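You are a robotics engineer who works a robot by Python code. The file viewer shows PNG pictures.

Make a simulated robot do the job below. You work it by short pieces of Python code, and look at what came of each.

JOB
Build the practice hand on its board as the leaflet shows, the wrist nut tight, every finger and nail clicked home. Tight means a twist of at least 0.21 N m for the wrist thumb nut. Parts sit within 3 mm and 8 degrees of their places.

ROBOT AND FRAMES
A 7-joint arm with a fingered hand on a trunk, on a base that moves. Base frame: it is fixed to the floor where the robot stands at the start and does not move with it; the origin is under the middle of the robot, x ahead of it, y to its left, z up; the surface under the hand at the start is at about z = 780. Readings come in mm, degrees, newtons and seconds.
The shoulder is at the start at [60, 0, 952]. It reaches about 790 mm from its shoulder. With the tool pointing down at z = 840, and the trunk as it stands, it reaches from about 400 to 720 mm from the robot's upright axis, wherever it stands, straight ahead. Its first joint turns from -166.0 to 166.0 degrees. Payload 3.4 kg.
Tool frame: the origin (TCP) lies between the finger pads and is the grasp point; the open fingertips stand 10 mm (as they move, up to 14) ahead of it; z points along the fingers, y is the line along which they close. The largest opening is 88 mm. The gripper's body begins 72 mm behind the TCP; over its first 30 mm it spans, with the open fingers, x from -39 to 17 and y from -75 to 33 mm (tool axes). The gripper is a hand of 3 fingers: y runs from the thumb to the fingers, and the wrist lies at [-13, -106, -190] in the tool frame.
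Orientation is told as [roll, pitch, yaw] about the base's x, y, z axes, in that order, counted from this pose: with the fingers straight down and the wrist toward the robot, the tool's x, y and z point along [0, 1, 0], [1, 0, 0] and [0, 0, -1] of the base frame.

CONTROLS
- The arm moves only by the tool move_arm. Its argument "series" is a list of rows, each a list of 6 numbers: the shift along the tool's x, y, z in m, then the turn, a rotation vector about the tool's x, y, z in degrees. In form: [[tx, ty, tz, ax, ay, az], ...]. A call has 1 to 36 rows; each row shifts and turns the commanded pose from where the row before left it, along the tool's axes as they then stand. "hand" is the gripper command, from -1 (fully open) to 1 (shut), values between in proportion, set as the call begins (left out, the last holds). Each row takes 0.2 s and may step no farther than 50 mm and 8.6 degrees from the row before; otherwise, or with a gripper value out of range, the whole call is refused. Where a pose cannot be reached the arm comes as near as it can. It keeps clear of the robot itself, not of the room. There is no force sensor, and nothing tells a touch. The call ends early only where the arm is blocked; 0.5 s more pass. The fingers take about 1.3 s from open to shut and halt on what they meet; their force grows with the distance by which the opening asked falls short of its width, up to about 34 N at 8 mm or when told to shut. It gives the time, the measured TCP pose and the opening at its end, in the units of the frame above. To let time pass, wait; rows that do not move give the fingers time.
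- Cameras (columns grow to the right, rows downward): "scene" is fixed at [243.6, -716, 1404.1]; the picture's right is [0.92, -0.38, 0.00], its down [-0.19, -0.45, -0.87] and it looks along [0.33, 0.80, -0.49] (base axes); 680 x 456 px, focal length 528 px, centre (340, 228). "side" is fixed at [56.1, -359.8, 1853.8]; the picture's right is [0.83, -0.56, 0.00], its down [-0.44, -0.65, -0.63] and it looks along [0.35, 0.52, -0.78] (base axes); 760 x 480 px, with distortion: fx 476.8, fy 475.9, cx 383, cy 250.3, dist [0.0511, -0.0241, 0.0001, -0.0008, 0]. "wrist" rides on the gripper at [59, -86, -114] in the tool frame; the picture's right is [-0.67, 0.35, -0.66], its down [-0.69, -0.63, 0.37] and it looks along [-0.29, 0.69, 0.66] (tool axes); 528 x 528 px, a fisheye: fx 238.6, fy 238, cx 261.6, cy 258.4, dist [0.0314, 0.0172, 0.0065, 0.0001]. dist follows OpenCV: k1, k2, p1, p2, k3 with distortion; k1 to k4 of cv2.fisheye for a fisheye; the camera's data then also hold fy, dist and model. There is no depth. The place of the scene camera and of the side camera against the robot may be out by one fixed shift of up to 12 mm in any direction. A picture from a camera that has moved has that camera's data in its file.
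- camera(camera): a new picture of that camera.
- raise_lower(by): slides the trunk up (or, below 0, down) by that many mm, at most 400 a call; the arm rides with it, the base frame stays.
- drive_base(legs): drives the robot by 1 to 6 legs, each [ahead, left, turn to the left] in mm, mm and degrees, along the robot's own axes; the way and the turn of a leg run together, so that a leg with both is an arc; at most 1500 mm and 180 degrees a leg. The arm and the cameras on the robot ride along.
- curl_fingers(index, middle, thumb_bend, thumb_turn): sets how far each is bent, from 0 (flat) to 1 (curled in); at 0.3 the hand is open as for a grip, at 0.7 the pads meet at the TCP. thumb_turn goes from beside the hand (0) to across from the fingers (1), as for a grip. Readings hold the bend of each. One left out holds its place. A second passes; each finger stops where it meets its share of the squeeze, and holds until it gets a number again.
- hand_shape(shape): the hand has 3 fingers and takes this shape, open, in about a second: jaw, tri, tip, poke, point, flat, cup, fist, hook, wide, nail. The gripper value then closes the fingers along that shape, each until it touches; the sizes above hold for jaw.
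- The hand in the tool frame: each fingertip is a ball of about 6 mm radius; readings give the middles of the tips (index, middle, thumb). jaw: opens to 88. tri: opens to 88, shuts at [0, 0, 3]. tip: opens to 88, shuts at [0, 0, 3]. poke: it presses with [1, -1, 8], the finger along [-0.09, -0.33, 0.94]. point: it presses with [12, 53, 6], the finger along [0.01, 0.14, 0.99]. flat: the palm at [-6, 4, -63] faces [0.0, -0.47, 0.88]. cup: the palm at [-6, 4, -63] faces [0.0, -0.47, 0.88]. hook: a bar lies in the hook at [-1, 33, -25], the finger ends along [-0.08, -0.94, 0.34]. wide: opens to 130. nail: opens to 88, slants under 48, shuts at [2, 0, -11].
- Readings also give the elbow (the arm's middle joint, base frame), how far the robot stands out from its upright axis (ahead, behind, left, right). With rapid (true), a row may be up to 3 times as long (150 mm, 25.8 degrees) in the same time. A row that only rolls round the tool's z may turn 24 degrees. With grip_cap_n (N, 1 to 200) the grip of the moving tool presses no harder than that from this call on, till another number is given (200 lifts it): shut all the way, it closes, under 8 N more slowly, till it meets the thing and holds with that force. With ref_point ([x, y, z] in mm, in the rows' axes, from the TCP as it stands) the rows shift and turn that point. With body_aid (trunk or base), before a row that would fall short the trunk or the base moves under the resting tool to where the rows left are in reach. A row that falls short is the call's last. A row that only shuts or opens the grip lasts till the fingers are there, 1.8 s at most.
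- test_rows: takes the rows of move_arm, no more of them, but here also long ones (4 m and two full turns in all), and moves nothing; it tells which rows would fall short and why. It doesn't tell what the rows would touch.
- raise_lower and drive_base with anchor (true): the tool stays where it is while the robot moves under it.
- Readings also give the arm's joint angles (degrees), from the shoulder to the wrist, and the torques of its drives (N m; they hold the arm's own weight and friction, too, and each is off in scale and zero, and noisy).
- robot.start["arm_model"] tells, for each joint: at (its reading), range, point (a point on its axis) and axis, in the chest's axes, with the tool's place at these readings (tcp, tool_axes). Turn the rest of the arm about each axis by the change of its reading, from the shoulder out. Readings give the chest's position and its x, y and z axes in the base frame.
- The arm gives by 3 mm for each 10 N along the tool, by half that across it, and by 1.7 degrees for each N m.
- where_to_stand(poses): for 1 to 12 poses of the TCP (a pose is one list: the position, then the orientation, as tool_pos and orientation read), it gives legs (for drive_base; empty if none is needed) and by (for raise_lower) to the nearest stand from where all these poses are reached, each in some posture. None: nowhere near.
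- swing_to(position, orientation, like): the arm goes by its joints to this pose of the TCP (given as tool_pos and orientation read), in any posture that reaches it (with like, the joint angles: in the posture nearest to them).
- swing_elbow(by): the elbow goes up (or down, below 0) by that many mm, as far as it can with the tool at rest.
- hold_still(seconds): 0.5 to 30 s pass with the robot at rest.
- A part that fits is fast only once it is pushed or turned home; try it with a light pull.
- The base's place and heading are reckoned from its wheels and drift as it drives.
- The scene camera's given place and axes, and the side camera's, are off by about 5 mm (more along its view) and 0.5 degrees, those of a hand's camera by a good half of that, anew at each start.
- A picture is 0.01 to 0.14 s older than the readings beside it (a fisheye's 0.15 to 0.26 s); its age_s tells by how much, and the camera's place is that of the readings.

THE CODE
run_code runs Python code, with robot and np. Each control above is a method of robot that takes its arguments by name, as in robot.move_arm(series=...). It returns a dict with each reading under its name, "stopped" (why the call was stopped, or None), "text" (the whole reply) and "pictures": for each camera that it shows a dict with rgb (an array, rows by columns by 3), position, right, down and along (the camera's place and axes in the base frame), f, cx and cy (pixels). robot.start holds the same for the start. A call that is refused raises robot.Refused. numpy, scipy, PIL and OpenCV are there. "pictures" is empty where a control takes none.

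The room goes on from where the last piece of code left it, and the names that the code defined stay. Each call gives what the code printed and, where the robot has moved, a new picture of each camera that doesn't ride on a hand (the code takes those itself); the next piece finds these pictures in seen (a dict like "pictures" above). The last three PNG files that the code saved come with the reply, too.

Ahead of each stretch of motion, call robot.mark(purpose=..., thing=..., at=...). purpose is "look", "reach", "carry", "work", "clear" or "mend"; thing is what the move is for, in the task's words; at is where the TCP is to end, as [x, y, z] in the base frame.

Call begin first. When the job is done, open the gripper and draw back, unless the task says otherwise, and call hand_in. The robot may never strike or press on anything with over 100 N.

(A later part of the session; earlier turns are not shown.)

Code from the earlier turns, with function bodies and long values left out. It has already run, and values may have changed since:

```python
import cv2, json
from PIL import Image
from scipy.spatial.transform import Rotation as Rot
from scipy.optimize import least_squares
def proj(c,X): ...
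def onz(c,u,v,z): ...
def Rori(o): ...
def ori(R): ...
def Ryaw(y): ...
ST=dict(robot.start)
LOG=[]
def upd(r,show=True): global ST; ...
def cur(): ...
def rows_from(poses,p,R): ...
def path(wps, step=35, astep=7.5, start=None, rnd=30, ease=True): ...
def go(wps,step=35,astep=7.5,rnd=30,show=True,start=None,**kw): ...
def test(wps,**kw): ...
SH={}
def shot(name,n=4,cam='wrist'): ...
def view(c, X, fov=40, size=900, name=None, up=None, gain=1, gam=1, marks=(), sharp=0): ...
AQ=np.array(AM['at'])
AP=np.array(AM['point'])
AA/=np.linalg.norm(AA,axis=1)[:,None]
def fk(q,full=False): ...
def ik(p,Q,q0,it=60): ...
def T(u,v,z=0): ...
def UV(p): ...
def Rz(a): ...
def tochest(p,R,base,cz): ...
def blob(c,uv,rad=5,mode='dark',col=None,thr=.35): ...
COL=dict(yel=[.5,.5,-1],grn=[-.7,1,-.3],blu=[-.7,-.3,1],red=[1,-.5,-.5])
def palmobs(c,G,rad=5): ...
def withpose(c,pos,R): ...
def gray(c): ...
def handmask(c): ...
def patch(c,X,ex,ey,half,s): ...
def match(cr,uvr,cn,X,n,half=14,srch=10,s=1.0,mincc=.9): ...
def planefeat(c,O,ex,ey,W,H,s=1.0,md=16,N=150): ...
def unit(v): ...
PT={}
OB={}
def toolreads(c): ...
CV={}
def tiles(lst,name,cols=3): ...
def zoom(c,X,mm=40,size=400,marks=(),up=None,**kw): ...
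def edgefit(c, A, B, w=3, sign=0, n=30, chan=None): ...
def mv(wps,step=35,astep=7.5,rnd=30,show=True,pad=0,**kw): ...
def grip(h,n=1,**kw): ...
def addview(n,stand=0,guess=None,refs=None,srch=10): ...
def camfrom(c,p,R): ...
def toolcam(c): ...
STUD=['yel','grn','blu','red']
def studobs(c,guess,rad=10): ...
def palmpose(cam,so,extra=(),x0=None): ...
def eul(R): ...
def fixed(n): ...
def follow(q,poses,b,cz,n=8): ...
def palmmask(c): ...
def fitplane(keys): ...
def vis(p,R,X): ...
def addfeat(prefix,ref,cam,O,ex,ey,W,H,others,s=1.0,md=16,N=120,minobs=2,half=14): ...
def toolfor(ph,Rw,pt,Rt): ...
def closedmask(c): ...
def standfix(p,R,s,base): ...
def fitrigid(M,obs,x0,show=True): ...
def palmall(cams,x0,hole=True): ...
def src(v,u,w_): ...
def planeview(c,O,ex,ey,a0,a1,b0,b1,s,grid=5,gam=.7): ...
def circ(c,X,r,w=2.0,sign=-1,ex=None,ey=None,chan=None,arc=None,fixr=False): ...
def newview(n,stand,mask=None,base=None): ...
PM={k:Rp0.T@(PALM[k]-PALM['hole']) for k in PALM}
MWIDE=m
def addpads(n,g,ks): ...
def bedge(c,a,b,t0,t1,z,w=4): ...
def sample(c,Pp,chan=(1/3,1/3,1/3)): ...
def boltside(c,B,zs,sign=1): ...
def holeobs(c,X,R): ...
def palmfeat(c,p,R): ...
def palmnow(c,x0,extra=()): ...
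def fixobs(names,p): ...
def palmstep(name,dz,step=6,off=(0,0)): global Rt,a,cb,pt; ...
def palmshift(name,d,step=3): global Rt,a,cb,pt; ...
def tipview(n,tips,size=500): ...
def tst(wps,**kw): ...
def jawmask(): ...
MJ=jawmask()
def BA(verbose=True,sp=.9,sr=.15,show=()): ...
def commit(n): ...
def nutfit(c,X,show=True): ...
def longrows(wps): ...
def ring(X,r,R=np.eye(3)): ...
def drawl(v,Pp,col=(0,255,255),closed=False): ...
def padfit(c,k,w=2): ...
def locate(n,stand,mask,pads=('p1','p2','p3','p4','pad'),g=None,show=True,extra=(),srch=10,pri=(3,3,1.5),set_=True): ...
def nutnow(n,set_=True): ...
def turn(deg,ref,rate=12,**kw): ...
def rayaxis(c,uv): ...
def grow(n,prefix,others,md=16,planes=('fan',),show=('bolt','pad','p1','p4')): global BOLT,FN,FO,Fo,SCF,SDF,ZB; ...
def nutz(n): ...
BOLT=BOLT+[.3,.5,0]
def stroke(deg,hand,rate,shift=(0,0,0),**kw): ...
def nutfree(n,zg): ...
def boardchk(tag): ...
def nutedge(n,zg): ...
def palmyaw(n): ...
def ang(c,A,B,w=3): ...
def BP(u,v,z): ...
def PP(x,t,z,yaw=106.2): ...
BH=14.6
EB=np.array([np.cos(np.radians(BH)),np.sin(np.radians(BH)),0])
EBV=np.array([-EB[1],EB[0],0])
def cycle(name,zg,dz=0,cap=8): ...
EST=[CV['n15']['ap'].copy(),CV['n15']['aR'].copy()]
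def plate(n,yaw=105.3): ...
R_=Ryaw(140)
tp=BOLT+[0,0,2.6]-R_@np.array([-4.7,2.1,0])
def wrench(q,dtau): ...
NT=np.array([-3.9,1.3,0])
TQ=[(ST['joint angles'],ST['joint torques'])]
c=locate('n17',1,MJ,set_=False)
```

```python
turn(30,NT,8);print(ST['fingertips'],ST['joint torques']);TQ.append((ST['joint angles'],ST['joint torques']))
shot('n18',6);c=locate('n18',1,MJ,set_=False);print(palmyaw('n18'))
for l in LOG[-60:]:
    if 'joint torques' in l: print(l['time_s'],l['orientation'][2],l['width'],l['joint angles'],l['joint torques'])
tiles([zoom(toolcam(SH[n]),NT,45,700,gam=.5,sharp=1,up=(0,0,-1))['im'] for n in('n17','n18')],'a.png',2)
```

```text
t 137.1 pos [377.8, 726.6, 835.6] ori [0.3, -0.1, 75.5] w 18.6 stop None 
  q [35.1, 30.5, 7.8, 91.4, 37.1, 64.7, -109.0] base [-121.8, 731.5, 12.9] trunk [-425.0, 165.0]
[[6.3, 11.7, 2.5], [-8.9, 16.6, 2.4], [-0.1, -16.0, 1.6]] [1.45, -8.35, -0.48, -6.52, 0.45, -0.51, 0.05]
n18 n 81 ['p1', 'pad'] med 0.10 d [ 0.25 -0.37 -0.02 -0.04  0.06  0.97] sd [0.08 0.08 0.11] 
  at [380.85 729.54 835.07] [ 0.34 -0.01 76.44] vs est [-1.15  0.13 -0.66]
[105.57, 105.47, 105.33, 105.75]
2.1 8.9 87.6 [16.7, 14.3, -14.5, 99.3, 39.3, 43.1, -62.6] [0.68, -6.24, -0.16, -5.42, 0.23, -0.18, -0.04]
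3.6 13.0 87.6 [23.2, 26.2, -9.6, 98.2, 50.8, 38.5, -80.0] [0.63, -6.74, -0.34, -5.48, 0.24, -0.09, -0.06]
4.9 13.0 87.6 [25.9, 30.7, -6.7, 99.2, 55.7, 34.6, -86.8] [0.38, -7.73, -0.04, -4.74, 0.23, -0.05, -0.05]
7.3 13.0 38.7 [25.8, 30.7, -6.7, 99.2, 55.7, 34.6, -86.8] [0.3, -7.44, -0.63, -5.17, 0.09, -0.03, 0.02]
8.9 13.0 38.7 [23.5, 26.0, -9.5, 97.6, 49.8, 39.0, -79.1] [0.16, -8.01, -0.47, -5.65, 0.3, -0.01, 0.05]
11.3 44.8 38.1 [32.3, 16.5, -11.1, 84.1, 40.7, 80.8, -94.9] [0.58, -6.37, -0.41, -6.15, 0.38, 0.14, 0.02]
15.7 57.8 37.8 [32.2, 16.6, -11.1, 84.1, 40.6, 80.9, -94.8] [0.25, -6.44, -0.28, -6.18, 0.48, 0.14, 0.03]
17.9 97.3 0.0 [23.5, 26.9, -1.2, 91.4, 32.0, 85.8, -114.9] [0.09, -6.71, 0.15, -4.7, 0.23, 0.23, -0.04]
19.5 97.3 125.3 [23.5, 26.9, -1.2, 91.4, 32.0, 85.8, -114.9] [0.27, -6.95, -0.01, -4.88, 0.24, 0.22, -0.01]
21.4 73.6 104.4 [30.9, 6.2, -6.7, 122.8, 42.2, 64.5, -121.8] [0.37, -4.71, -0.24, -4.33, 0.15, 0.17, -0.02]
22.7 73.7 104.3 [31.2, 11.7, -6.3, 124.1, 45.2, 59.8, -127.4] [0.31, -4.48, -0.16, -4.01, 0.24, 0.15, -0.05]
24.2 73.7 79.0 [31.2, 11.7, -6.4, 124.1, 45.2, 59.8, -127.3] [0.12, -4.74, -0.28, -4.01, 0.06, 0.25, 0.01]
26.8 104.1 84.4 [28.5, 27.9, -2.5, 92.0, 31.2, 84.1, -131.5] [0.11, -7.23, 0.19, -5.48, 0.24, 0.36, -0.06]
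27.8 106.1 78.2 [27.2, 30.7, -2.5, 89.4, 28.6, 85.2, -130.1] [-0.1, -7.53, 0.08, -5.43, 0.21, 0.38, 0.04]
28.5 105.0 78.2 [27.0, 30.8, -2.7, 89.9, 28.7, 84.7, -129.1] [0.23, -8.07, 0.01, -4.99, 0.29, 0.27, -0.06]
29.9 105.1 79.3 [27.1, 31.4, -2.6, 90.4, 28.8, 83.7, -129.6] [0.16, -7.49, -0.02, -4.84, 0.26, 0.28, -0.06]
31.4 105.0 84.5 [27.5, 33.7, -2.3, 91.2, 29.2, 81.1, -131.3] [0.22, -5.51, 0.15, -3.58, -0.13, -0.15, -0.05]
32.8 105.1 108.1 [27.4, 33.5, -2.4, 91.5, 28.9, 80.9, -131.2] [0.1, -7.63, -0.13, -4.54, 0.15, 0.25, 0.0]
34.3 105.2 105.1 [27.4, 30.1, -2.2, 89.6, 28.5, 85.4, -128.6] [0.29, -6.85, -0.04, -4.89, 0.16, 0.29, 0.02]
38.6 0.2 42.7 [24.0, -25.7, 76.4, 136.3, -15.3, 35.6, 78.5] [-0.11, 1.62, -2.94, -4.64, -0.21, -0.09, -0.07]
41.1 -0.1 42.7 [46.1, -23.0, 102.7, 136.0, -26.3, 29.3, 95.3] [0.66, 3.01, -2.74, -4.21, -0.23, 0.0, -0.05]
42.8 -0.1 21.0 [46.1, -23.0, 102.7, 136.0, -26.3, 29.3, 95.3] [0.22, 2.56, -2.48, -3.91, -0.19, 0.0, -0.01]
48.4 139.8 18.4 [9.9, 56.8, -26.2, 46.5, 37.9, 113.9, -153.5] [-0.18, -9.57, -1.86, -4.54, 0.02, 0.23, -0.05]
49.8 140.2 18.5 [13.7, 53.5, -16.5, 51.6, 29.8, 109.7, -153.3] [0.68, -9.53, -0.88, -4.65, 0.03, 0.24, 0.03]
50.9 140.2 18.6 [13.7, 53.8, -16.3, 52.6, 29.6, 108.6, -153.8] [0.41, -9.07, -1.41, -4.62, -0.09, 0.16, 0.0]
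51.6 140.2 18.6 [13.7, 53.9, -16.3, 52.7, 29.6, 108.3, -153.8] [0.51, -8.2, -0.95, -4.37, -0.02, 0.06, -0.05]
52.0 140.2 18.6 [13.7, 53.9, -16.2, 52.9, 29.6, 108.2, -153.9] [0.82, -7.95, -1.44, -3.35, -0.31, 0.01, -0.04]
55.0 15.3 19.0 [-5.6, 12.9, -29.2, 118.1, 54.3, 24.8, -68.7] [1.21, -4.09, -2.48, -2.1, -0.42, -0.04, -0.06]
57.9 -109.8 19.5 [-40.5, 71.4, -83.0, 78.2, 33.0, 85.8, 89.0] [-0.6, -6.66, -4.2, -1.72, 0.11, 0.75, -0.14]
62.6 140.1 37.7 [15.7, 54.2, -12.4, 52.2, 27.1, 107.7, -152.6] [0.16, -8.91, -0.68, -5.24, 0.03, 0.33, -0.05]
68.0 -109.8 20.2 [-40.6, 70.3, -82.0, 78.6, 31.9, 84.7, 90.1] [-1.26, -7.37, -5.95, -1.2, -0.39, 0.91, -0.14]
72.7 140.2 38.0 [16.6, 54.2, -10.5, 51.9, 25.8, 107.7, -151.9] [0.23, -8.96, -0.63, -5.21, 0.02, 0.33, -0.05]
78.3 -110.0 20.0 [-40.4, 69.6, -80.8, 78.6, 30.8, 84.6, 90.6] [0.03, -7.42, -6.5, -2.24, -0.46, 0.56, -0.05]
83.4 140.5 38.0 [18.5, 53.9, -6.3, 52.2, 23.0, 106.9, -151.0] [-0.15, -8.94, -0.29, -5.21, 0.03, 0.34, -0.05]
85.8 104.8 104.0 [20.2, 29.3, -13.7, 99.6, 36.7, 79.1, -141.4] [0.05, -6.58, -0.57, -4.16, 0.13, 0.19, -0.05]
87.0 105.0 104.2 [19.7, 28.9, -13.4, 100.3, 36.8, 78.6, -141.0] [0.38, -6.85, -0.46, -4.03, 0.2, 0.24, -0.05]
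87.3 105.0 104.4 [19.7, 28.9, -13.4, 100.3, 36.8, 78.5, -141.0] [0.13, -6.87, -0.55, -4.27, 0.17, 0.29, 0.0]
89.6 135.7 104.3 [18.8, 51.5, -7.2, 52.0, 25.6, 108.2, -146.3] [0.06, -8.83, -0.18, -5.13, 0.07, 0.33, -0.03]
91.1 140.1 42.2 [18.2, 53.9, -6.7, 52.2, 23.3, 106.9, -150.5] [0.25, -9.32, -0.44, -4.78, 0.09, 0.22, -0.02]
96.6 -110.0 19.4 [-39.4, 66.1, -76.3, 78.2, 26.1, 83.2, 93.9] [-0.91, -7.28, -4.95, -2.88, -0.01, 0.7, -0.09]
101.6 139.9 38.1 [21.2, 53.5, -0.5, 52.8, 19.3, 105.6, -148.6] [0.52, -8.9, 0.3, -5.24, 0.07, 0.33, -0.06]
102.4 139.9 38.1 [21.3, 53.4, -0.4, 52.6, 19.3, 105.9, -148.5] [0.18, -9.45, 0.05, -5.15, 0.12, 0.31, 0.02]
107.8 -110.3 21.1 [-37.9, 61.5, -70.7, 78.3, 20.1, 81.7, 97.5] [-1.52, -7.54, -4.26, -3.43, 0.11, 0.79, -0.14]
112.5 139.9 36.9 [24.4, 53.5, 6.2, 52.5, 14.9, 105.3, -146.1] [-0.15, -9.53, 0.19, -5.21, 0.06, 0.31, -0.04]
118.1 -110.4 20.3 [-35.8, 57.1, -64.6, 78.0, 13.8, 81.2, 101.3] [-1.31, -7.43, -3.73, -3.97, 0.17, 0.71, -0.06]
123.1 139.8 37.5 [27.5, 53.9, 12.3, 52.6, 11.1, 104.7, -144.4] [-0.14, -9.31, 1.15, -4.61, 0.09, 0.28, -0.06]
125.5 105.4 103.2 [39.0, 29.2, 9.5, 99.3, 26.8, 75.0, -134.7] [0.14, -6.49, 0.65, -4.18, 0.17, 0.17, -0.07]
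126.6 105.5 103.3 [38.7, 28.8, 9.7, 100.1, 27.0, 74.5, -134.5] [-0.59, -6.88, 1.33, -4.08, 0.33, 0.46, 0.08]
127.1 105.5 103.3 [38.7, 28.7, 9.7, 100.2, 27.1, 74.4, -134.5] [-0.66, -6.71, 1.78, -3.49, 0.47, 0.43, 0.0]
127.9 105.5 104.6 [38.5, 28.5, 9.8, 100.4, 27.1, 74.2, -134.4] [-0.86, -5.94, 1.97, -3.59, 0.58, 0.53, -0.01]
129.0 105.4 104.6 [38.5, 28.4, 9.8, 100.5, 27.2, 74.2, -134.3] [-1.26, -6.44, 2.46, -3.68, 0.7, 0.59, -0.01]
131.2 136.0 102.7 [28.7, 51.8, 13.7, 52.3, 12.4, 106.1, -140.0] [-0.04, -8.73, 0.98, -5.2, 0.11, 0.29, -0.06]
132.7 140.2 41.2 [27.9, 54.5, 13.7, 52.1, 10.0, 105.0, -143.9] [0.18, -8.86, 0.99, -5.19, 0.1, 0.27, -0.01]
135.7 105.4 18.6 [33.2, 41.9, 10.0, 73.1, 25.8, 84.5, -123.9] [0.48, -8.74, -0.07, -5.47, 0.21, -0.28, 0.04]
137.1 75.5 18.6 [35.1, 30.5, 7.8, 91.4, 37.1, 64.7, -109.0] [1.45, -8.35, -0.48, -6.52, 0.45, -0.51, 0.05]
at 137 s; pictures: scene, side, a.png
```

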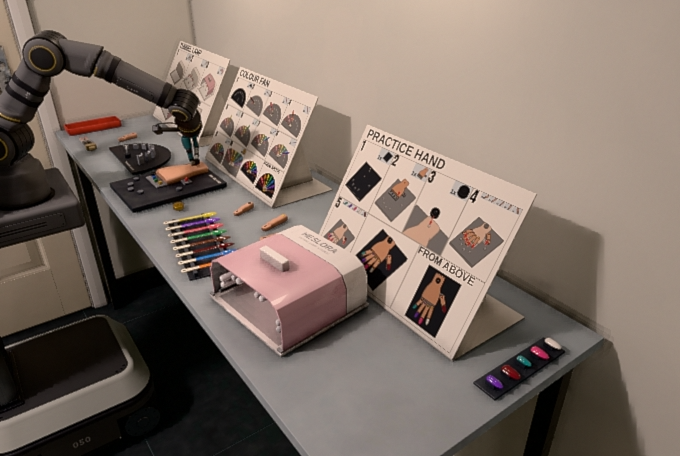

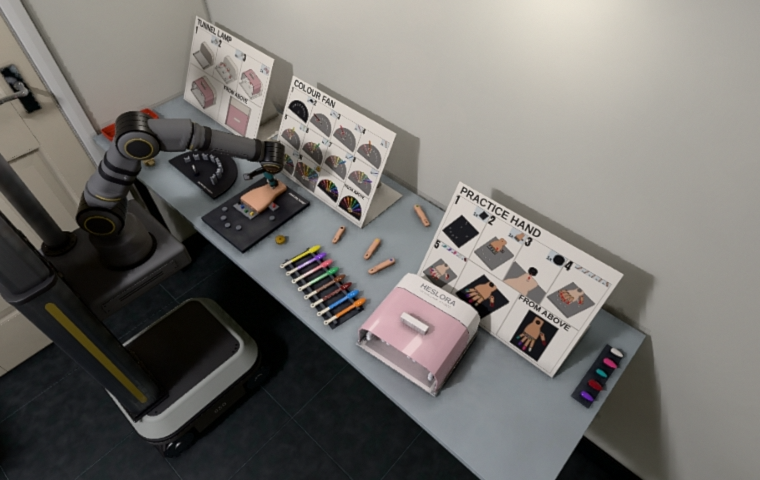

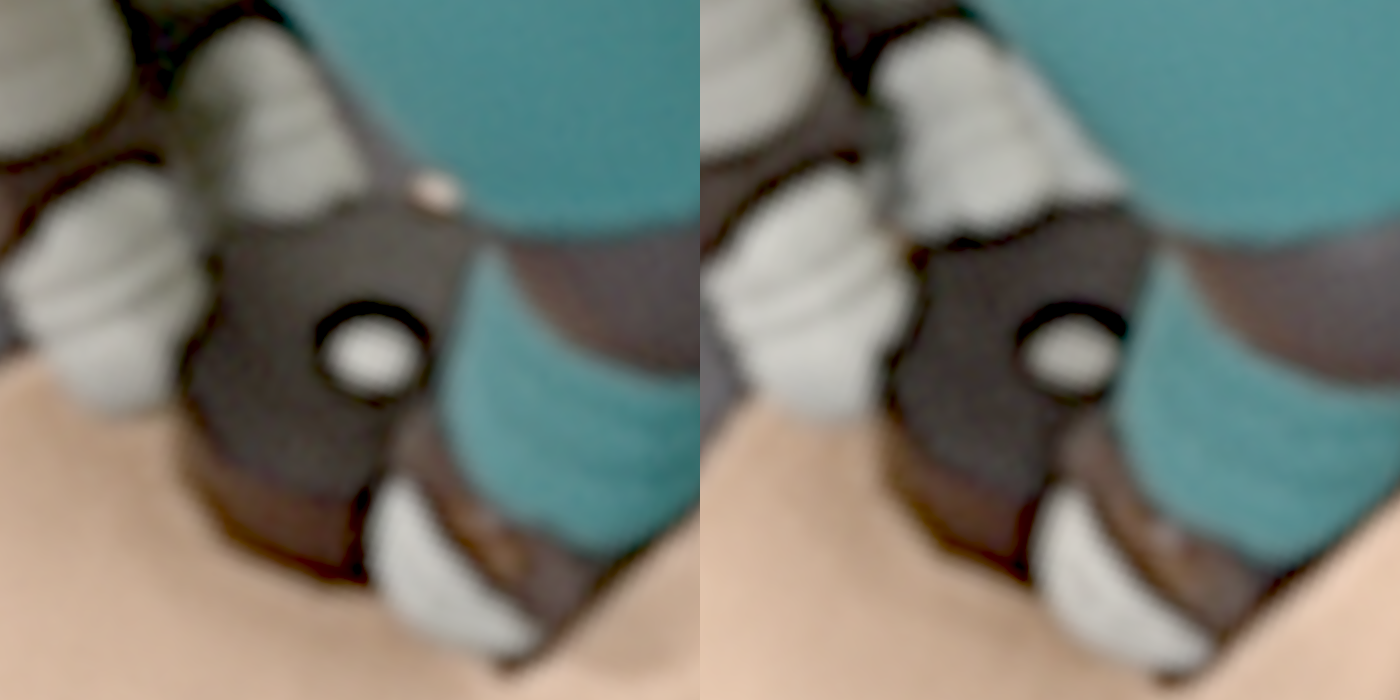

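```python
def gravreg(q):
    R=np.eye(3);t=np.zeros(3);pts=[];ax=[];Rs=[];ts=[]
    for i in range(7):
        pts.append(R@AP[i]+t);ax.append(R@AA[i])
        Ri=Rot.from_rotvec(AA[i]*np.radians(q[i]-AQ[i])).as_matrix();t=t+R@(AP[i]-Ri@AP[i]);R=R@Ri;Rs.append(R);ts.append(t)
    Y=np.zeros((7,35));g=np.array([0,0,9.81])
    for i in range(7):
        o=Rs[i]@AP[i]+ts[i]
        for j in range(i+1):
            Y[j,4*i]=ax[j]@np.cross((o-pts[j])/1000,g)
            for a in range(3): Y[j,4*i+1+a]=ax[j]@np.cross(Rs[i][:,a],g)*.1
    Y[np.arange(7),28+np.arange(7)]=1;return Y
SGT=np.array([.28,.28,.2,.22,.06,.04,.035])
free=[l for l in LOG if 'joint torques' in l and (l['time_s']<8 or 17<l['time_s']<23 or 32<l['time_s']<50 or (60<l['time_s']<134 and l['width']>30 and not(86<l['time_s']<88 or 126<l['time_s']<130)))]
A=np.vstack([gravreg(l['joint angles'])/SGT[:,None] for l in free]);bb=np.concatenate([np.array(l['joint torques'])/SGT for l in free])
TH=np.linalg.solve(A.T@A+np.eye(35)*.3,A.T@bb);res=(bb-A@TH).reshape(-1,7)*SGT;print(len(free),res.std(0)*100)
SGT=np.maximum(res.std(0)*1.2,.02)
def force(l=None,ref=(0,0,0),mp=(.08,.08,1.)):
    l=l or ST;q=np.array(l['joint angles']);dt=np.array(l['joint torques'])-gravreg(q)@TH
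    p,Q,pts,ax=fk(q,True);X=p+Q@np.array(ref,float);J=np.vstack([np.cross(ax,X-pts).T/1000,ax.T]).T
    A=np.vstack([J/SGT[:,None],np.diag(1/np.array([20,20,20]+list(mp)))]);w=np.linalg.lstsq(A,np.r_[dt/SGT,np.zeros(6)],rcond=None)[0]
    return w,np.sqrt(np.diag(np.linalg.inv(A.T@A)))
for l in LOG:
    if 'joint torques' in l and l['time_s']>28 and (l['width']<30 or 126<l['time_s']<134 or l['time_s']<33): print(l['time_s'],l['orientation'][2],*force(l,NT))
```

```text
28 [25.23 31.54 19.42 21.87  3.74  3.78  2.84]
28.5 105.0 [ 0.46 -0.04  1.39 -0.   -0.02  0.02] [0.44 0.41 0.58 0.07 0.07 0.05]
29.9 105.1 [ 0.28  0.15  0.65  0.01 -0.01  0.02] [0.43 0.4  0.58 0.07 0.07 0.05]
31.4 105.0 [ 0.03  0.38 -4.89 -0.03  0.02  0.  ] [0.43 0.4  0.58 0.07 0.07 0.05]
32.8 105.1 [-0.02 -0.02  0.32 -0.03 -0.   -0.03] [0.43 0.4  0.58 0.07 0.07 0.05]
42.8 -0.1 [ 0.43  0.02 -0.42 -0.01 -0.01 -0.03] [0.83 0.42 1.26 0.08 0.07 0.06]
48.4 139.8 [ 0.21 -0.07 -0.08 -0.02 -0.01  0.02] [0.51 0.41 0.57 0.07 0.08 0.05]
49.8 140.2 [-0.07 -0.25 -0.09  0.02 -0.02 -0.1 ] [0.5  0.4  0.55 0.07 0.08 0.05]
50.9 140.2 [-0.04 -0.67 -0.72  0.   -0.01 -0.05] [0.5  0.39 0.55 0.07 0.08 0.05]
51.6 140.2 [-0.02 -0.12 -2.32  0.04 -0.02 -0.02] [0.49 0.39 0.55 0.07 0.08 0.05]
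52.0 140.2 [-1.15 -0.86 -3.99  0.04 -0.05 -0.03] [0.49 0.39 0.55 0.07 0.08 0.05]
55.0 15.3 [-5.93 -1.59 -1.77 -0.03 -0.03 -0.12] [0.77 0.38 0.85 0.07 0.08 0.06]
57.9 -109.8 [-2.27  2.94 -2.73  0.02 -0.   -0.03] [0.47 0.4  0.57 0.07 0.08 0.06]
68.0 -109.8 [-3.62  3.2   1.51  0.01 -0.06  0.  ] [0.47 0.4  0.57 0.07 0.08 0.06]
78.3 -110.0 [-1.8   1.82  2.36  0.07 -0.02 -0.09] [0.47 0.4  0.57 0.07 0.08 0.06]
96.6 -110.0 [-1.56  3.63  0.72  0.02 -0.   -0.07] [0.47 0.4  0.57 0.07 0.08 0.06]
107.8 -110.3 [-1.73  4.7   1.26 -0.   -0.   -0.02] [0.47 0.4  0.58 0.07 0.08 0.06]
118.1 -110.4 [-1.17  4.45  1.19 -0.01  0.01 -0.1 ] [0.47 0.4  0.58 0.07 0.08 0.06]
126.6 105.5 [-0.34  1.74  0.36 -0.1   0.05 -0.05] [0.43 0.41 0.61 0.07 0.07 0.05]
127.1 105.5 [ 0.05  2.79 -0.84 -0.07  0.   -0.01] [0.43 0.41 0.61 0.07 0.07 0.05]
127.9 105.5 [ 0.13  3.47 -1.08 -0.03  0.01  0.  ] [0.43 0.41 0.61 0.07 0.07 0.05]
129.0 105.4 [ 0.5   4.13 -0.39 -0.08  0.03  0.03] [0.43 0.41 0.61 0.07 0.07 0.05]
131.2 136.0 [ 0.    0.1   0.01 -0.01  0.01  0.04] [0.5  0.4  0.55 0.07 0.08 0.05]
132.7 140.2 [ 0.03 -0.03  0.03  0.    0.01 -0.03] [0.5  0.39 0.55 0.07 0.08 0.05]
135.7 105.4 [ 1.32 -1.51  0.21 -0.   -0.01 -0.16] [0.44 0.4  0.55 0.07 0.08 0.05]
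137.1 75.5 [ 1.43 -2.77  2.52  0.02 -0.01 -0.19] [0.45 0.39 0.58 0.07 0.08 0.06]
at 137 s; pictures: none, as the robot has not moved
```

```python
mv([(EST[0]+[-.3,.5,-.6],EST[1])],step=3,show=False,hand=1,grip_cap_n=26)
turn(30,NT,8);print(ST['fingertips'],*force(None,NT))
shot('n19',6);c=locate('n19',1,MJ,set_=False);print(palmyaw('n19'))
tiles([zoom(toolcam(SH[n]),NT,45,700,gam=.5,sharp=1,up=(0,0,-1))['im'] for n in('n18','n19')],'a.png',2)
```

```text
t 139.5 pos [377.6, 730.2, 834.9] ori [0.2, -0.1, 45.5] w 16.9 stop None 
  q [33.1, 19.6, 6.0, 107.7, 46.6, 42.9, -92.5] base [-121.7, 731.5, 12.9] trunk [-425.0, 165.0]
[[7.3, 10.2, 1.6], [-7.9, 17.3, 3.2], [-0.2, -15.3, 1.9]] [-0.46 -2.31  2.48 -0.    0.03 -0.22] [0.56 0.37 0.67 0.07 0.08 0.06]
n19 n 103 ['pad'] med 0.11 d [-0.2  -0.53  0.04 -0.08  0.1   0.27] sd [0.1  0.07 0.14] 
  at [380.53 732.43 835.09] [ 0.19 -0.01 45.77] vs est [-1.59  0.44 -0.05]
[105.61, 105.56, 105.25, 105.66]
at 139 s; pictures: scene, side, a.png
```

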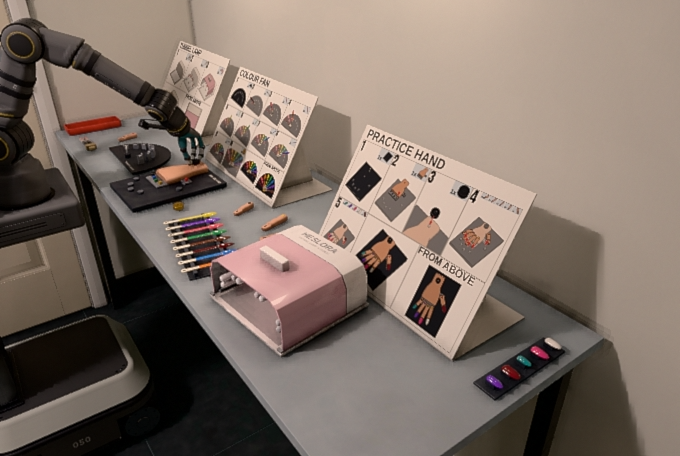

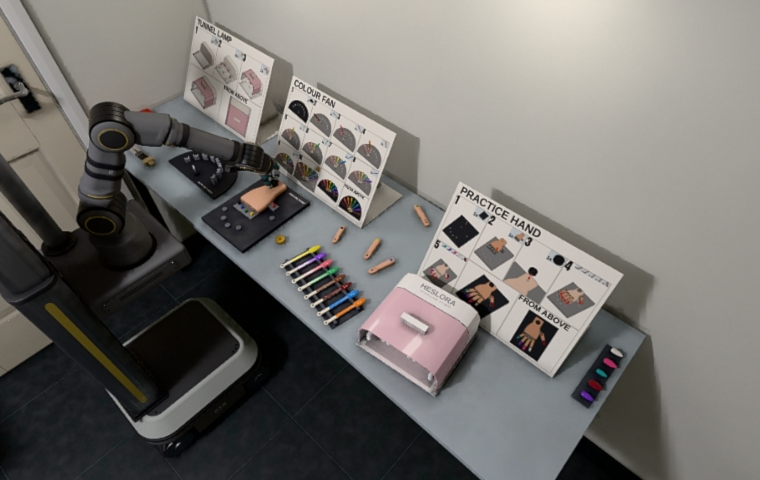

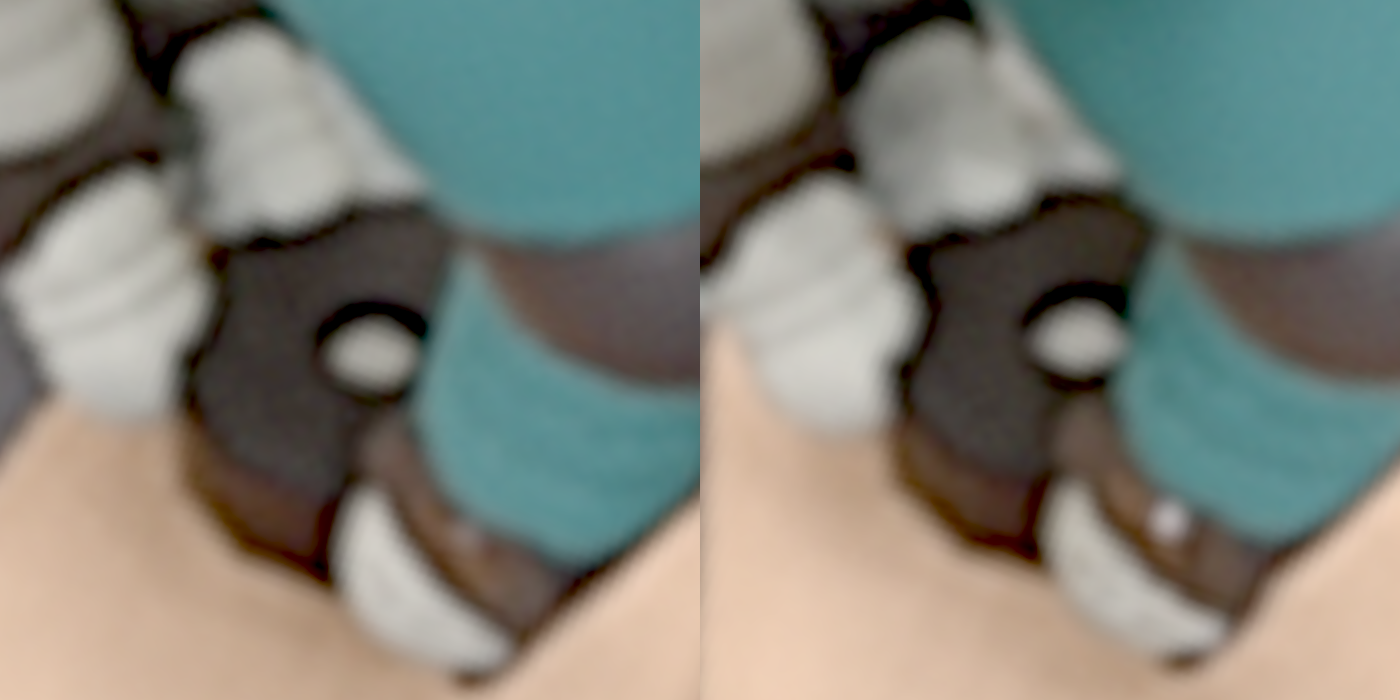

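```python
turn(45,NT,9);print(ST['fingertips'],*force(None,NT))
shot('n20',6);c=locate('n20',1,MJ,set_=False);print(palmyaw('n20'));boardchk('c')
def rim(n):
    c=CV[n];tc=toolcam(SH[n]);X=c['aR'].T@(BOLT+[0,0,-8.2]-c['ap'])
    an=np.radians(np.arange(-80,60,1.));rs=np.arange(10,16.5,.05);D=np.stack([np.cos(an),np.sin(an),0*an],1)
    I=sample(tc,X+rs[:,None,None]*D[None],(1,0,0));I=np.clip(I/I.max()*255,0,255).astype(np.uint8)
    return cv2.cvtColor(cv2.resize(I,(1400,260)),cv2.COLOR_GRAY2RGB)
tiles([rim(n) for n in('n17','n18','n19','n20')],'b.png',1)
tiles([zoom(toolcam(SH[n]),NT,45,700,gam=.5,sharp=1,up=(0,0,-1))['im'] for n in('n19','n20')],'a.png',2)
```

```text
t 141.4 pos [384.3, 734.3, 835.0] ori [0.0, -0.4, 0.6] w 4.5 stop None 
  q [6.2, 10.5, -11.3, 120.3, 21.7, 12.8, -23.9] base [-121.7, 731.4, 12.9] trunk [-425.0, 165.0]
[[4.4, -3.4, -1.5], [-9.8, 9.9, 3.8], [11.3, 6.9, -5.3]] [-9.1  -4.78  1.95  0.02 -0.02 -0.15] [0.76 0.4  0.88 0.08 0.08 0.07]
n20 n 65 [] med 0.13 d [-0.43  1.56  0.65 -0.03  0.06  0.15] sd [0.21 0.13 0.24] 
  at [387.14 738.73 835.44] [-0.03 -0.3   0.72] vs est [2.65 4.67 0.3 ]
[106.88, 107.26, 107.21, 105.13]
pad shifts px [[-1.0, -0.6], [-2.3, 1.1], [-1.6, 1.2], [-0.2, 1.3], [-1.3, 1.8], [-0.7, 2.5]]
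at 141 s; pictures: scene, side, b.png, a.png
```

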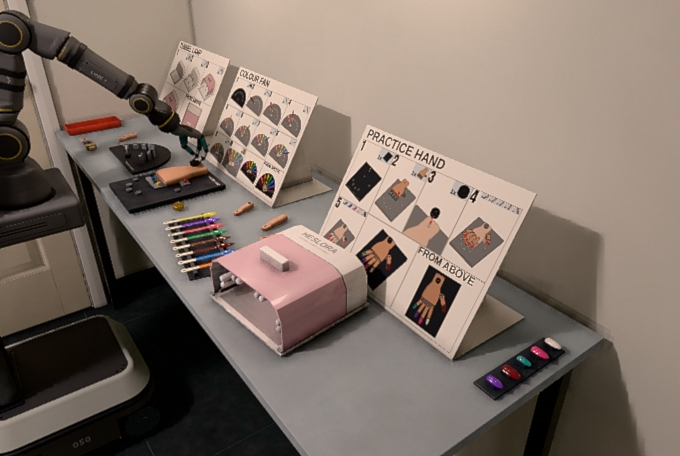

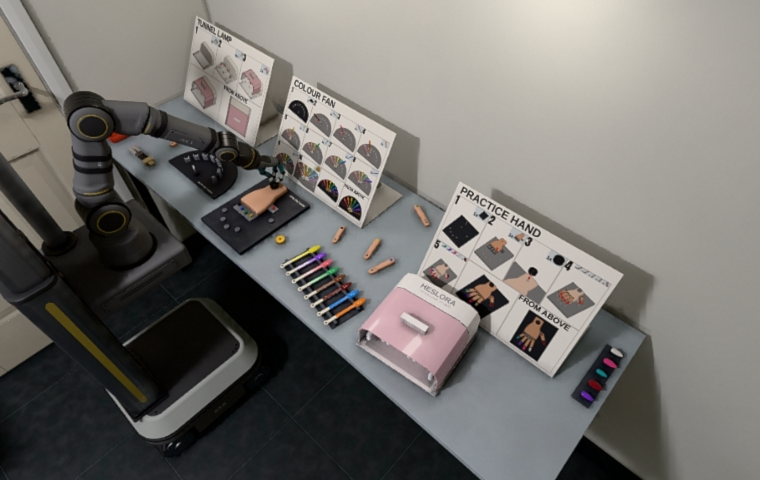

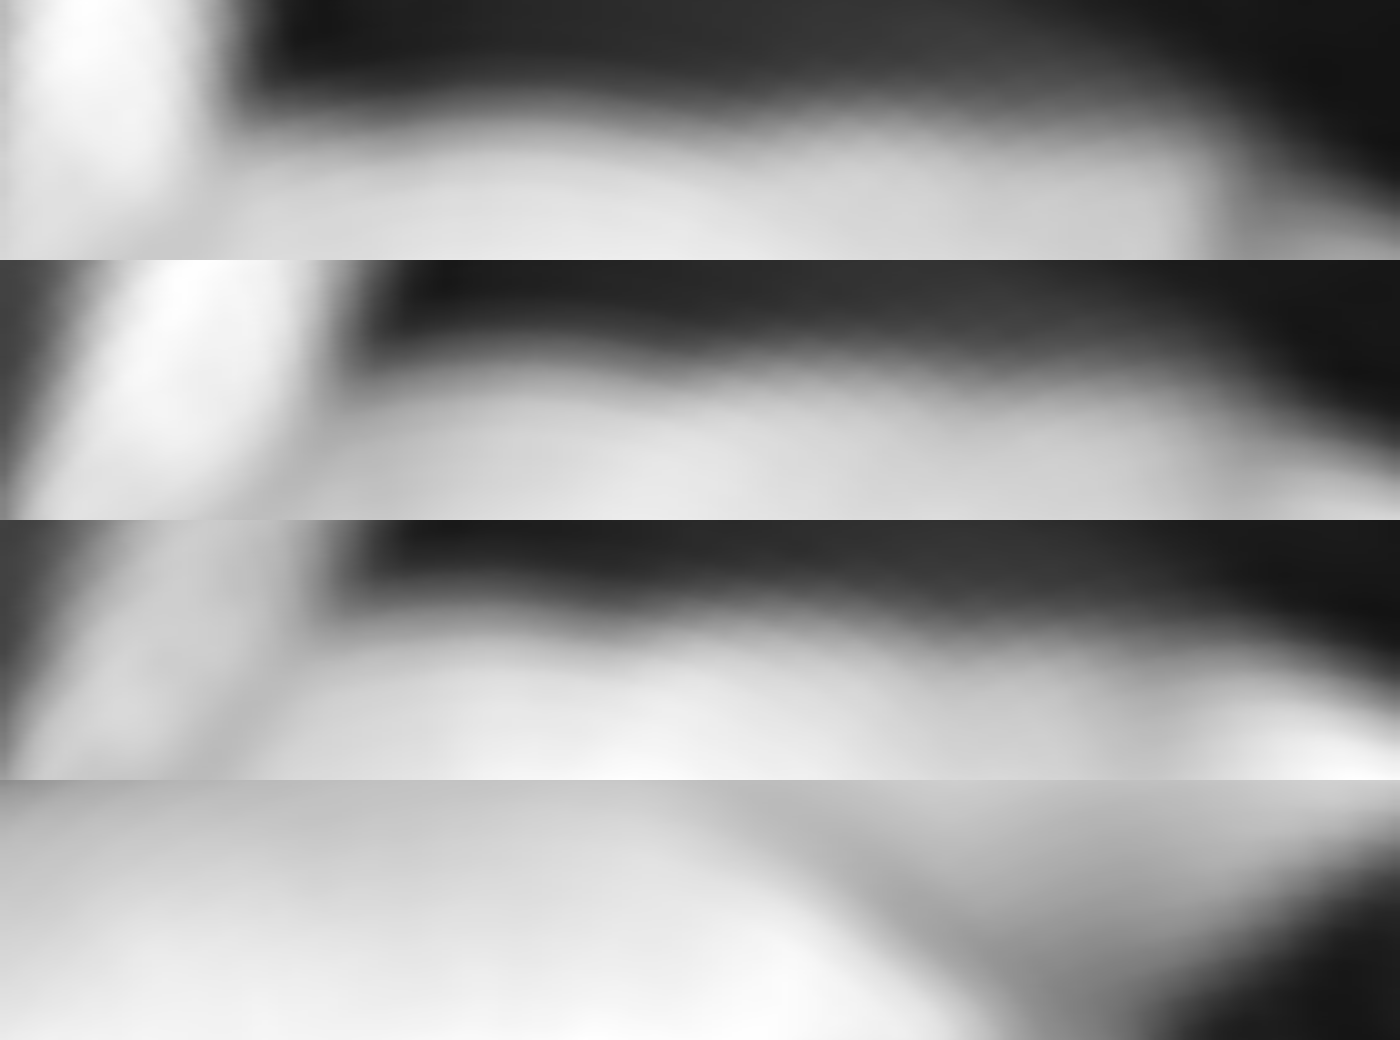

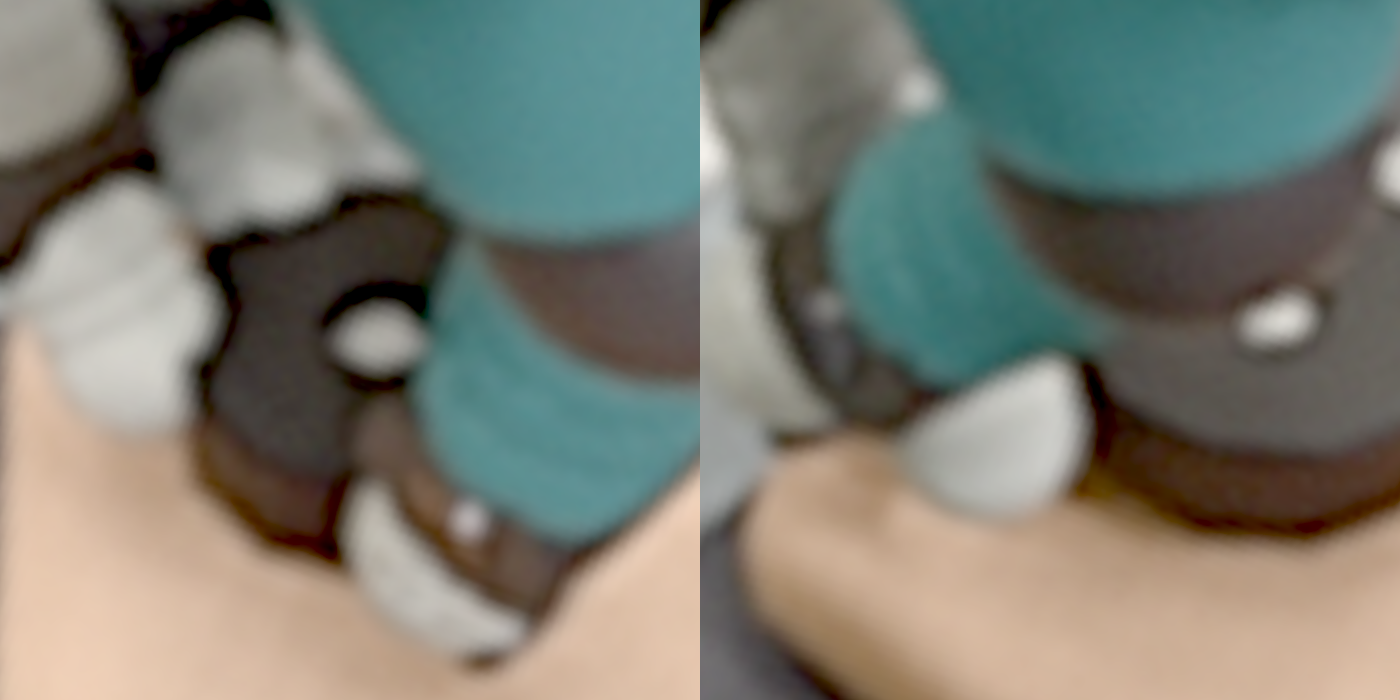

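```python
robot.mark(purpose='mend',thing='wrist thumb nut',at=[float(v) for v in EST[0]+[0,0,3]])
mv([(EST[0]+[1.5,3,2],EST[1])],step=4,hand=0.3,pad=3)
print(ST['fingertips'],*force(None,NT))
shot('n21',6);c=locate('n21',1,MJ,pads=());shot('sc21',6,'scene');shot('sd21',6,'side')
Image.fromarray(SH['n21']['rgb']).resize((1056,1056),Image.BICUBIC).save('a.png')
for k in('p1','p2','p3','p4','pad'):
    cs=fixed('sd21');X=onz(cs,*blob(cs,proj(cs,PT[k])+[-.8,1.8],4,'bright'),PT[k][2]);X0=onz(fixed('sd13'),*blob(SH['sd13'],proj(cs,PT[k]),4,'bright'),PT[k][2]);print(k,X-X0)
zoom(c,BOLT,70,700,gam=.5,sharp=1,name='b.png',marks=[BOLT]);
```

```text
t 142.7 pos [382.4, 734.2, 836.7] ori [-0.1, -0.3, 0.3] w 44.4 stop None 
  q [4.7, 10.4, -12.7, 120.2, 19.7, 13.2, -21.5] base [-121.8, 731.5, 12.9] trunk [-425.0, 165.0]
[[5.3, 29.5, 2.8], [-9.0, 29.2, 2.7], [-0.1, -28.8, 3.3]] [ 0.02  0.16 -0.29  0.02  0.03 -0.01] [0.74 0.4  0.88 0.08 0.08 0.07]
n21 n 64 [] med 0.14 d [-0.19  0.11  0.4  -0.06  0.1   0.04] sd [0.21 0.14 0.25] 
  at [385.22 737.61 837.11] [-0.18 -0.18  0.27] vs est [-0.77  0.55 -0.03]
p1 [-3.14 -4.99  0.  ]
p2 [-3.5  -3.53  0.  ]
p3 [-5.45 -4.06  0.  ]
p4 [-6.65 -4.8   0.  ]
pad [-6.64 -8.28  0.  ]
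at 143 s; pictures: scene, side, a.png, b.png
```

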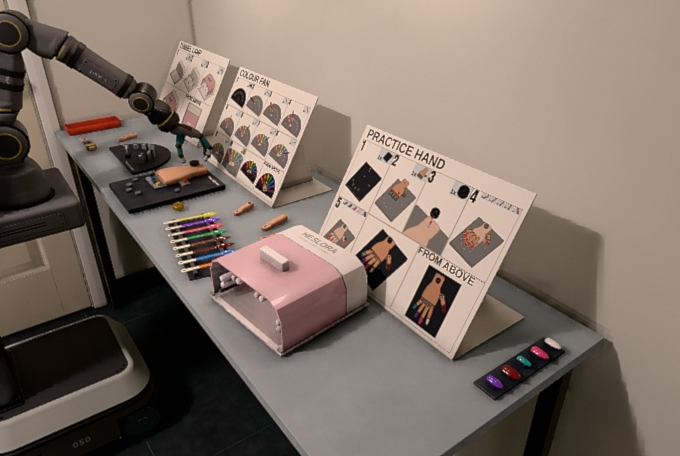

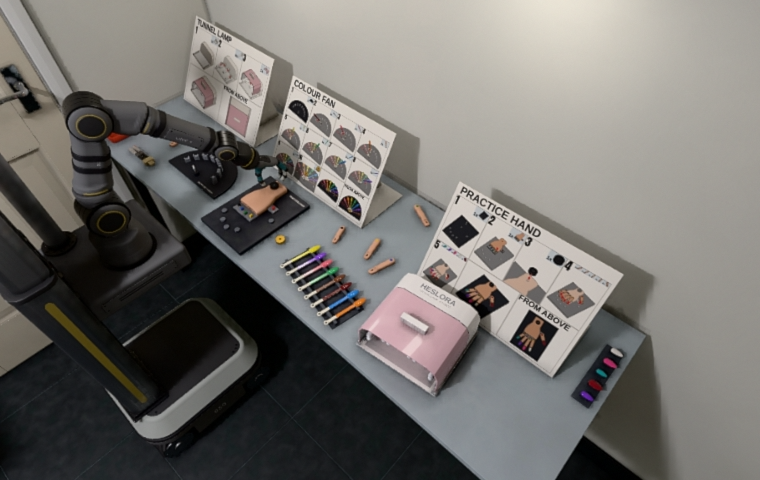

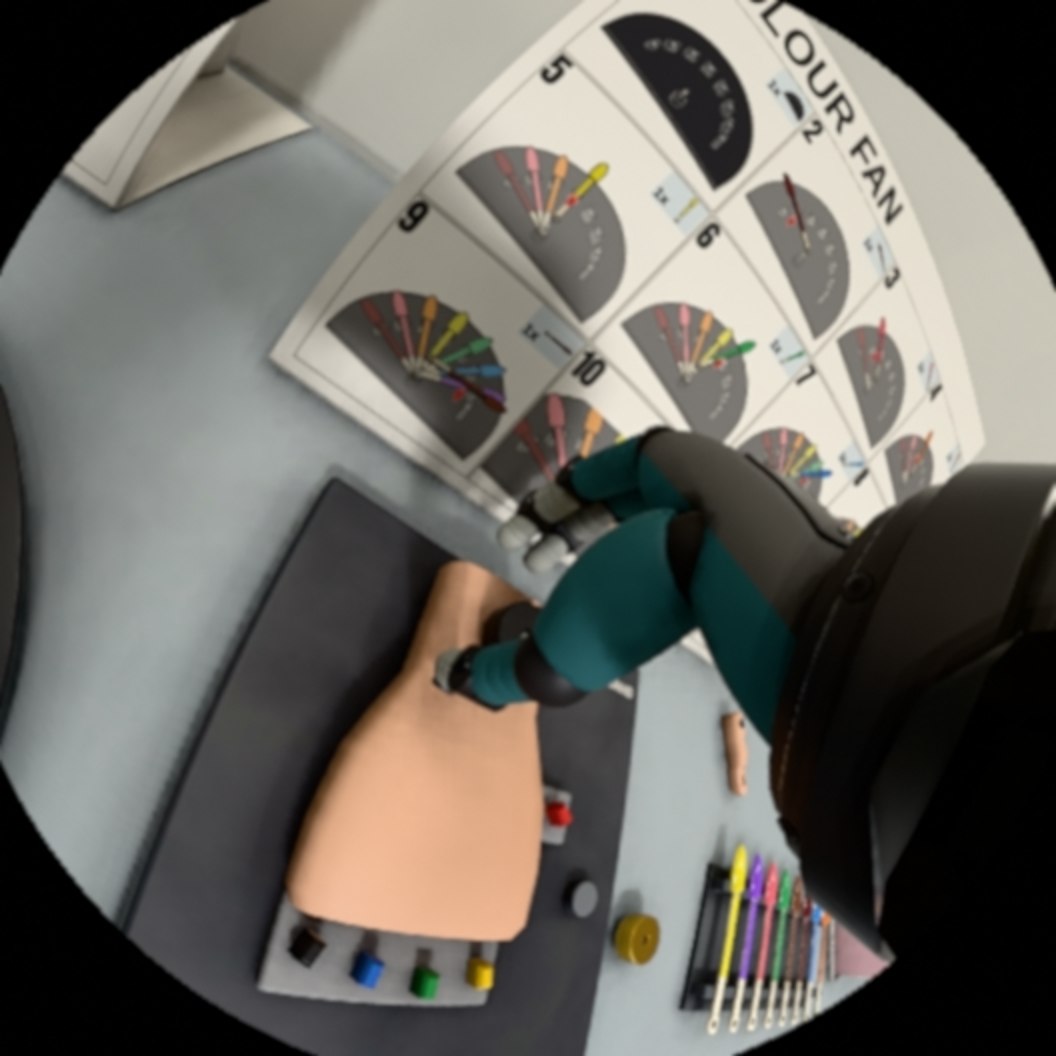

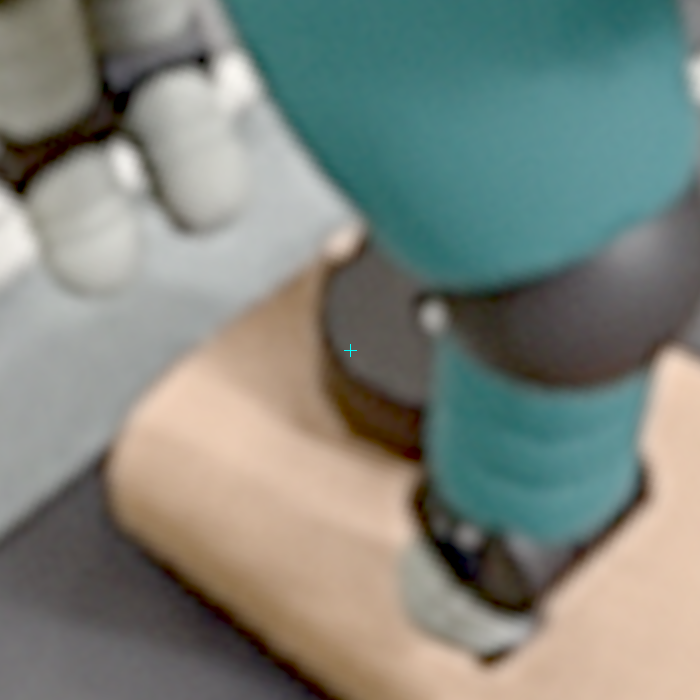

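```python
def toB(X): return np.array([(X-BOLT)@EB,(X-BOLT)@EBV,X[2]])
BF={k:toB(PT[k]) for k in('p1','p2','p3','p4','pad')};print(BF)
c=CV['n16']
for k in STUD:
    X=BOLT+[0,0,-10.5]+Rz(105.6)@PM[k];BF[k]=toB(X)
PADS=('B1','B2','B3','B4','Bp');PMAP=dict(zip(PADS,('p1','p2','p3','p4','pad')))
def setboard(x,y,h):
    global BOLT,BH,EB,EBV
    BOLT=np.array([x,y,BOLT[2]]);BH=h;EB=Rz(h)[:,0];EBV=Rz(h)[:,1]
    for k,v in PMAP.items(): PT[k]=BP(*BF[v]);OB[k]={}
def fitboard(obs):
    def f(x): return np.concatenate([(proj(c,np.array([x[0],x[1],0])+Rz(x[2])@BF[k])-np.array(uv))/s for c,k,uv,s in obs])
    s=least_squares(f,[BOLT[0],BOLT[1],BH],loss='soft_l1');print('board',s.x,'res',np.abs(s.fun).max().round(1));setboard(*s.x)
BOLT0=BOLT.copy();EB0=EB.copy();EBV0=EBV.copy()
setboard(BOLT[0]-3.5,BOLT[1]-10,BH-2)
c=CV['n21'];cs=fixed('sd21')
for it in range(2):
    o=[(c,k,blob(c,proj(c,BP(*BF[k])),9,'col',COL[k]),1.) for k in STUD]+[(c,'pad',proj(c,padfit(c,'Bp',3)[0]),.3)]
    o+=[(cs,v,blob(cs,proj(cs,PT[k]),4,'bright'),.3) for k,v in PMAP.items()]
    fitboard(o)
NT=np.array([-1.5,1.2,0]);R_=Ryaw(112);tp=BOLT+[0,0,1.3]-R_@NT
robot.mark(purpose='mend',thing='wrist thumb nut',at=[float(v) for v in tp])
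mv([(BOLT+[0,0,4]-Ryaw(8)@NT,8),(BOLT+[0,0,4]-Ryaw(60)@NT,60),(tp+[0,0,2],105),(tp,112)],step=10,astep=8.4,rnd=3)
shot('n22',6);c=locate('n22',1,MJ,pads=())
o=[(c,v,proj(c,padfit(c,k,3)[0]),.25) for k,v in PMAP.items()];fitboard(o)
print('nut in tool',c['aR'].T@(BOLT+[0,0,2]-c['ap']),palmyaw('n22'),plate('n22',BH+90.3),force(None,NT)[0])
zoom(c,BOLT,60,700,gam=.5,sharp=1,name='b.png',marks=[BOLT]);
```

```text
{'p1': array([-155.02,   48.38,  805.06]), 'p2': array([-179.61,   21.56,  804.74]), 'p3': array([-189.59,  -10.57,  804.36]), 'p4': array([-174.63,  -42.33,  804.33]), 'pad': array([-85.21, -85.22, 804.49])}
board [382.72 719.    12.46] res 1.8
board [382.72 719.    12.46] res 1.8
t 146.5 pos [379.0, 714.4, 834.6] ori [0.3, -0.1, 111.6] w 44.7 stop None 
  q [34.3, 45.2, 12.0, 68.1, 21.8, 89.2, -127.3] base [-121.8, 731.5, 12.9] trunk [-425.0, 165.0]
n22 n 41 [] med 0.24 d [ 0.67 -0.19 -0.75  0.05 -0.05 -0.62] sd [0.25 0.14 0.3 ] 
  at [382.69 716.23 834.03] [  0.27  -0.13 111.  ] vs est [ 0.91 -1.1  -0.33]
board [383.43 719.07  12.51] res 0.7
nut in tool [-1.7   2.39 -1.04] [103.47, 103.44, 103.61, 103.55] (102.98, 0.04, 130.9) [ 0.04  0.2   0.08 -0.04  0.03  0.06]
at 146 s; pictures: scene, side, b.png
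```

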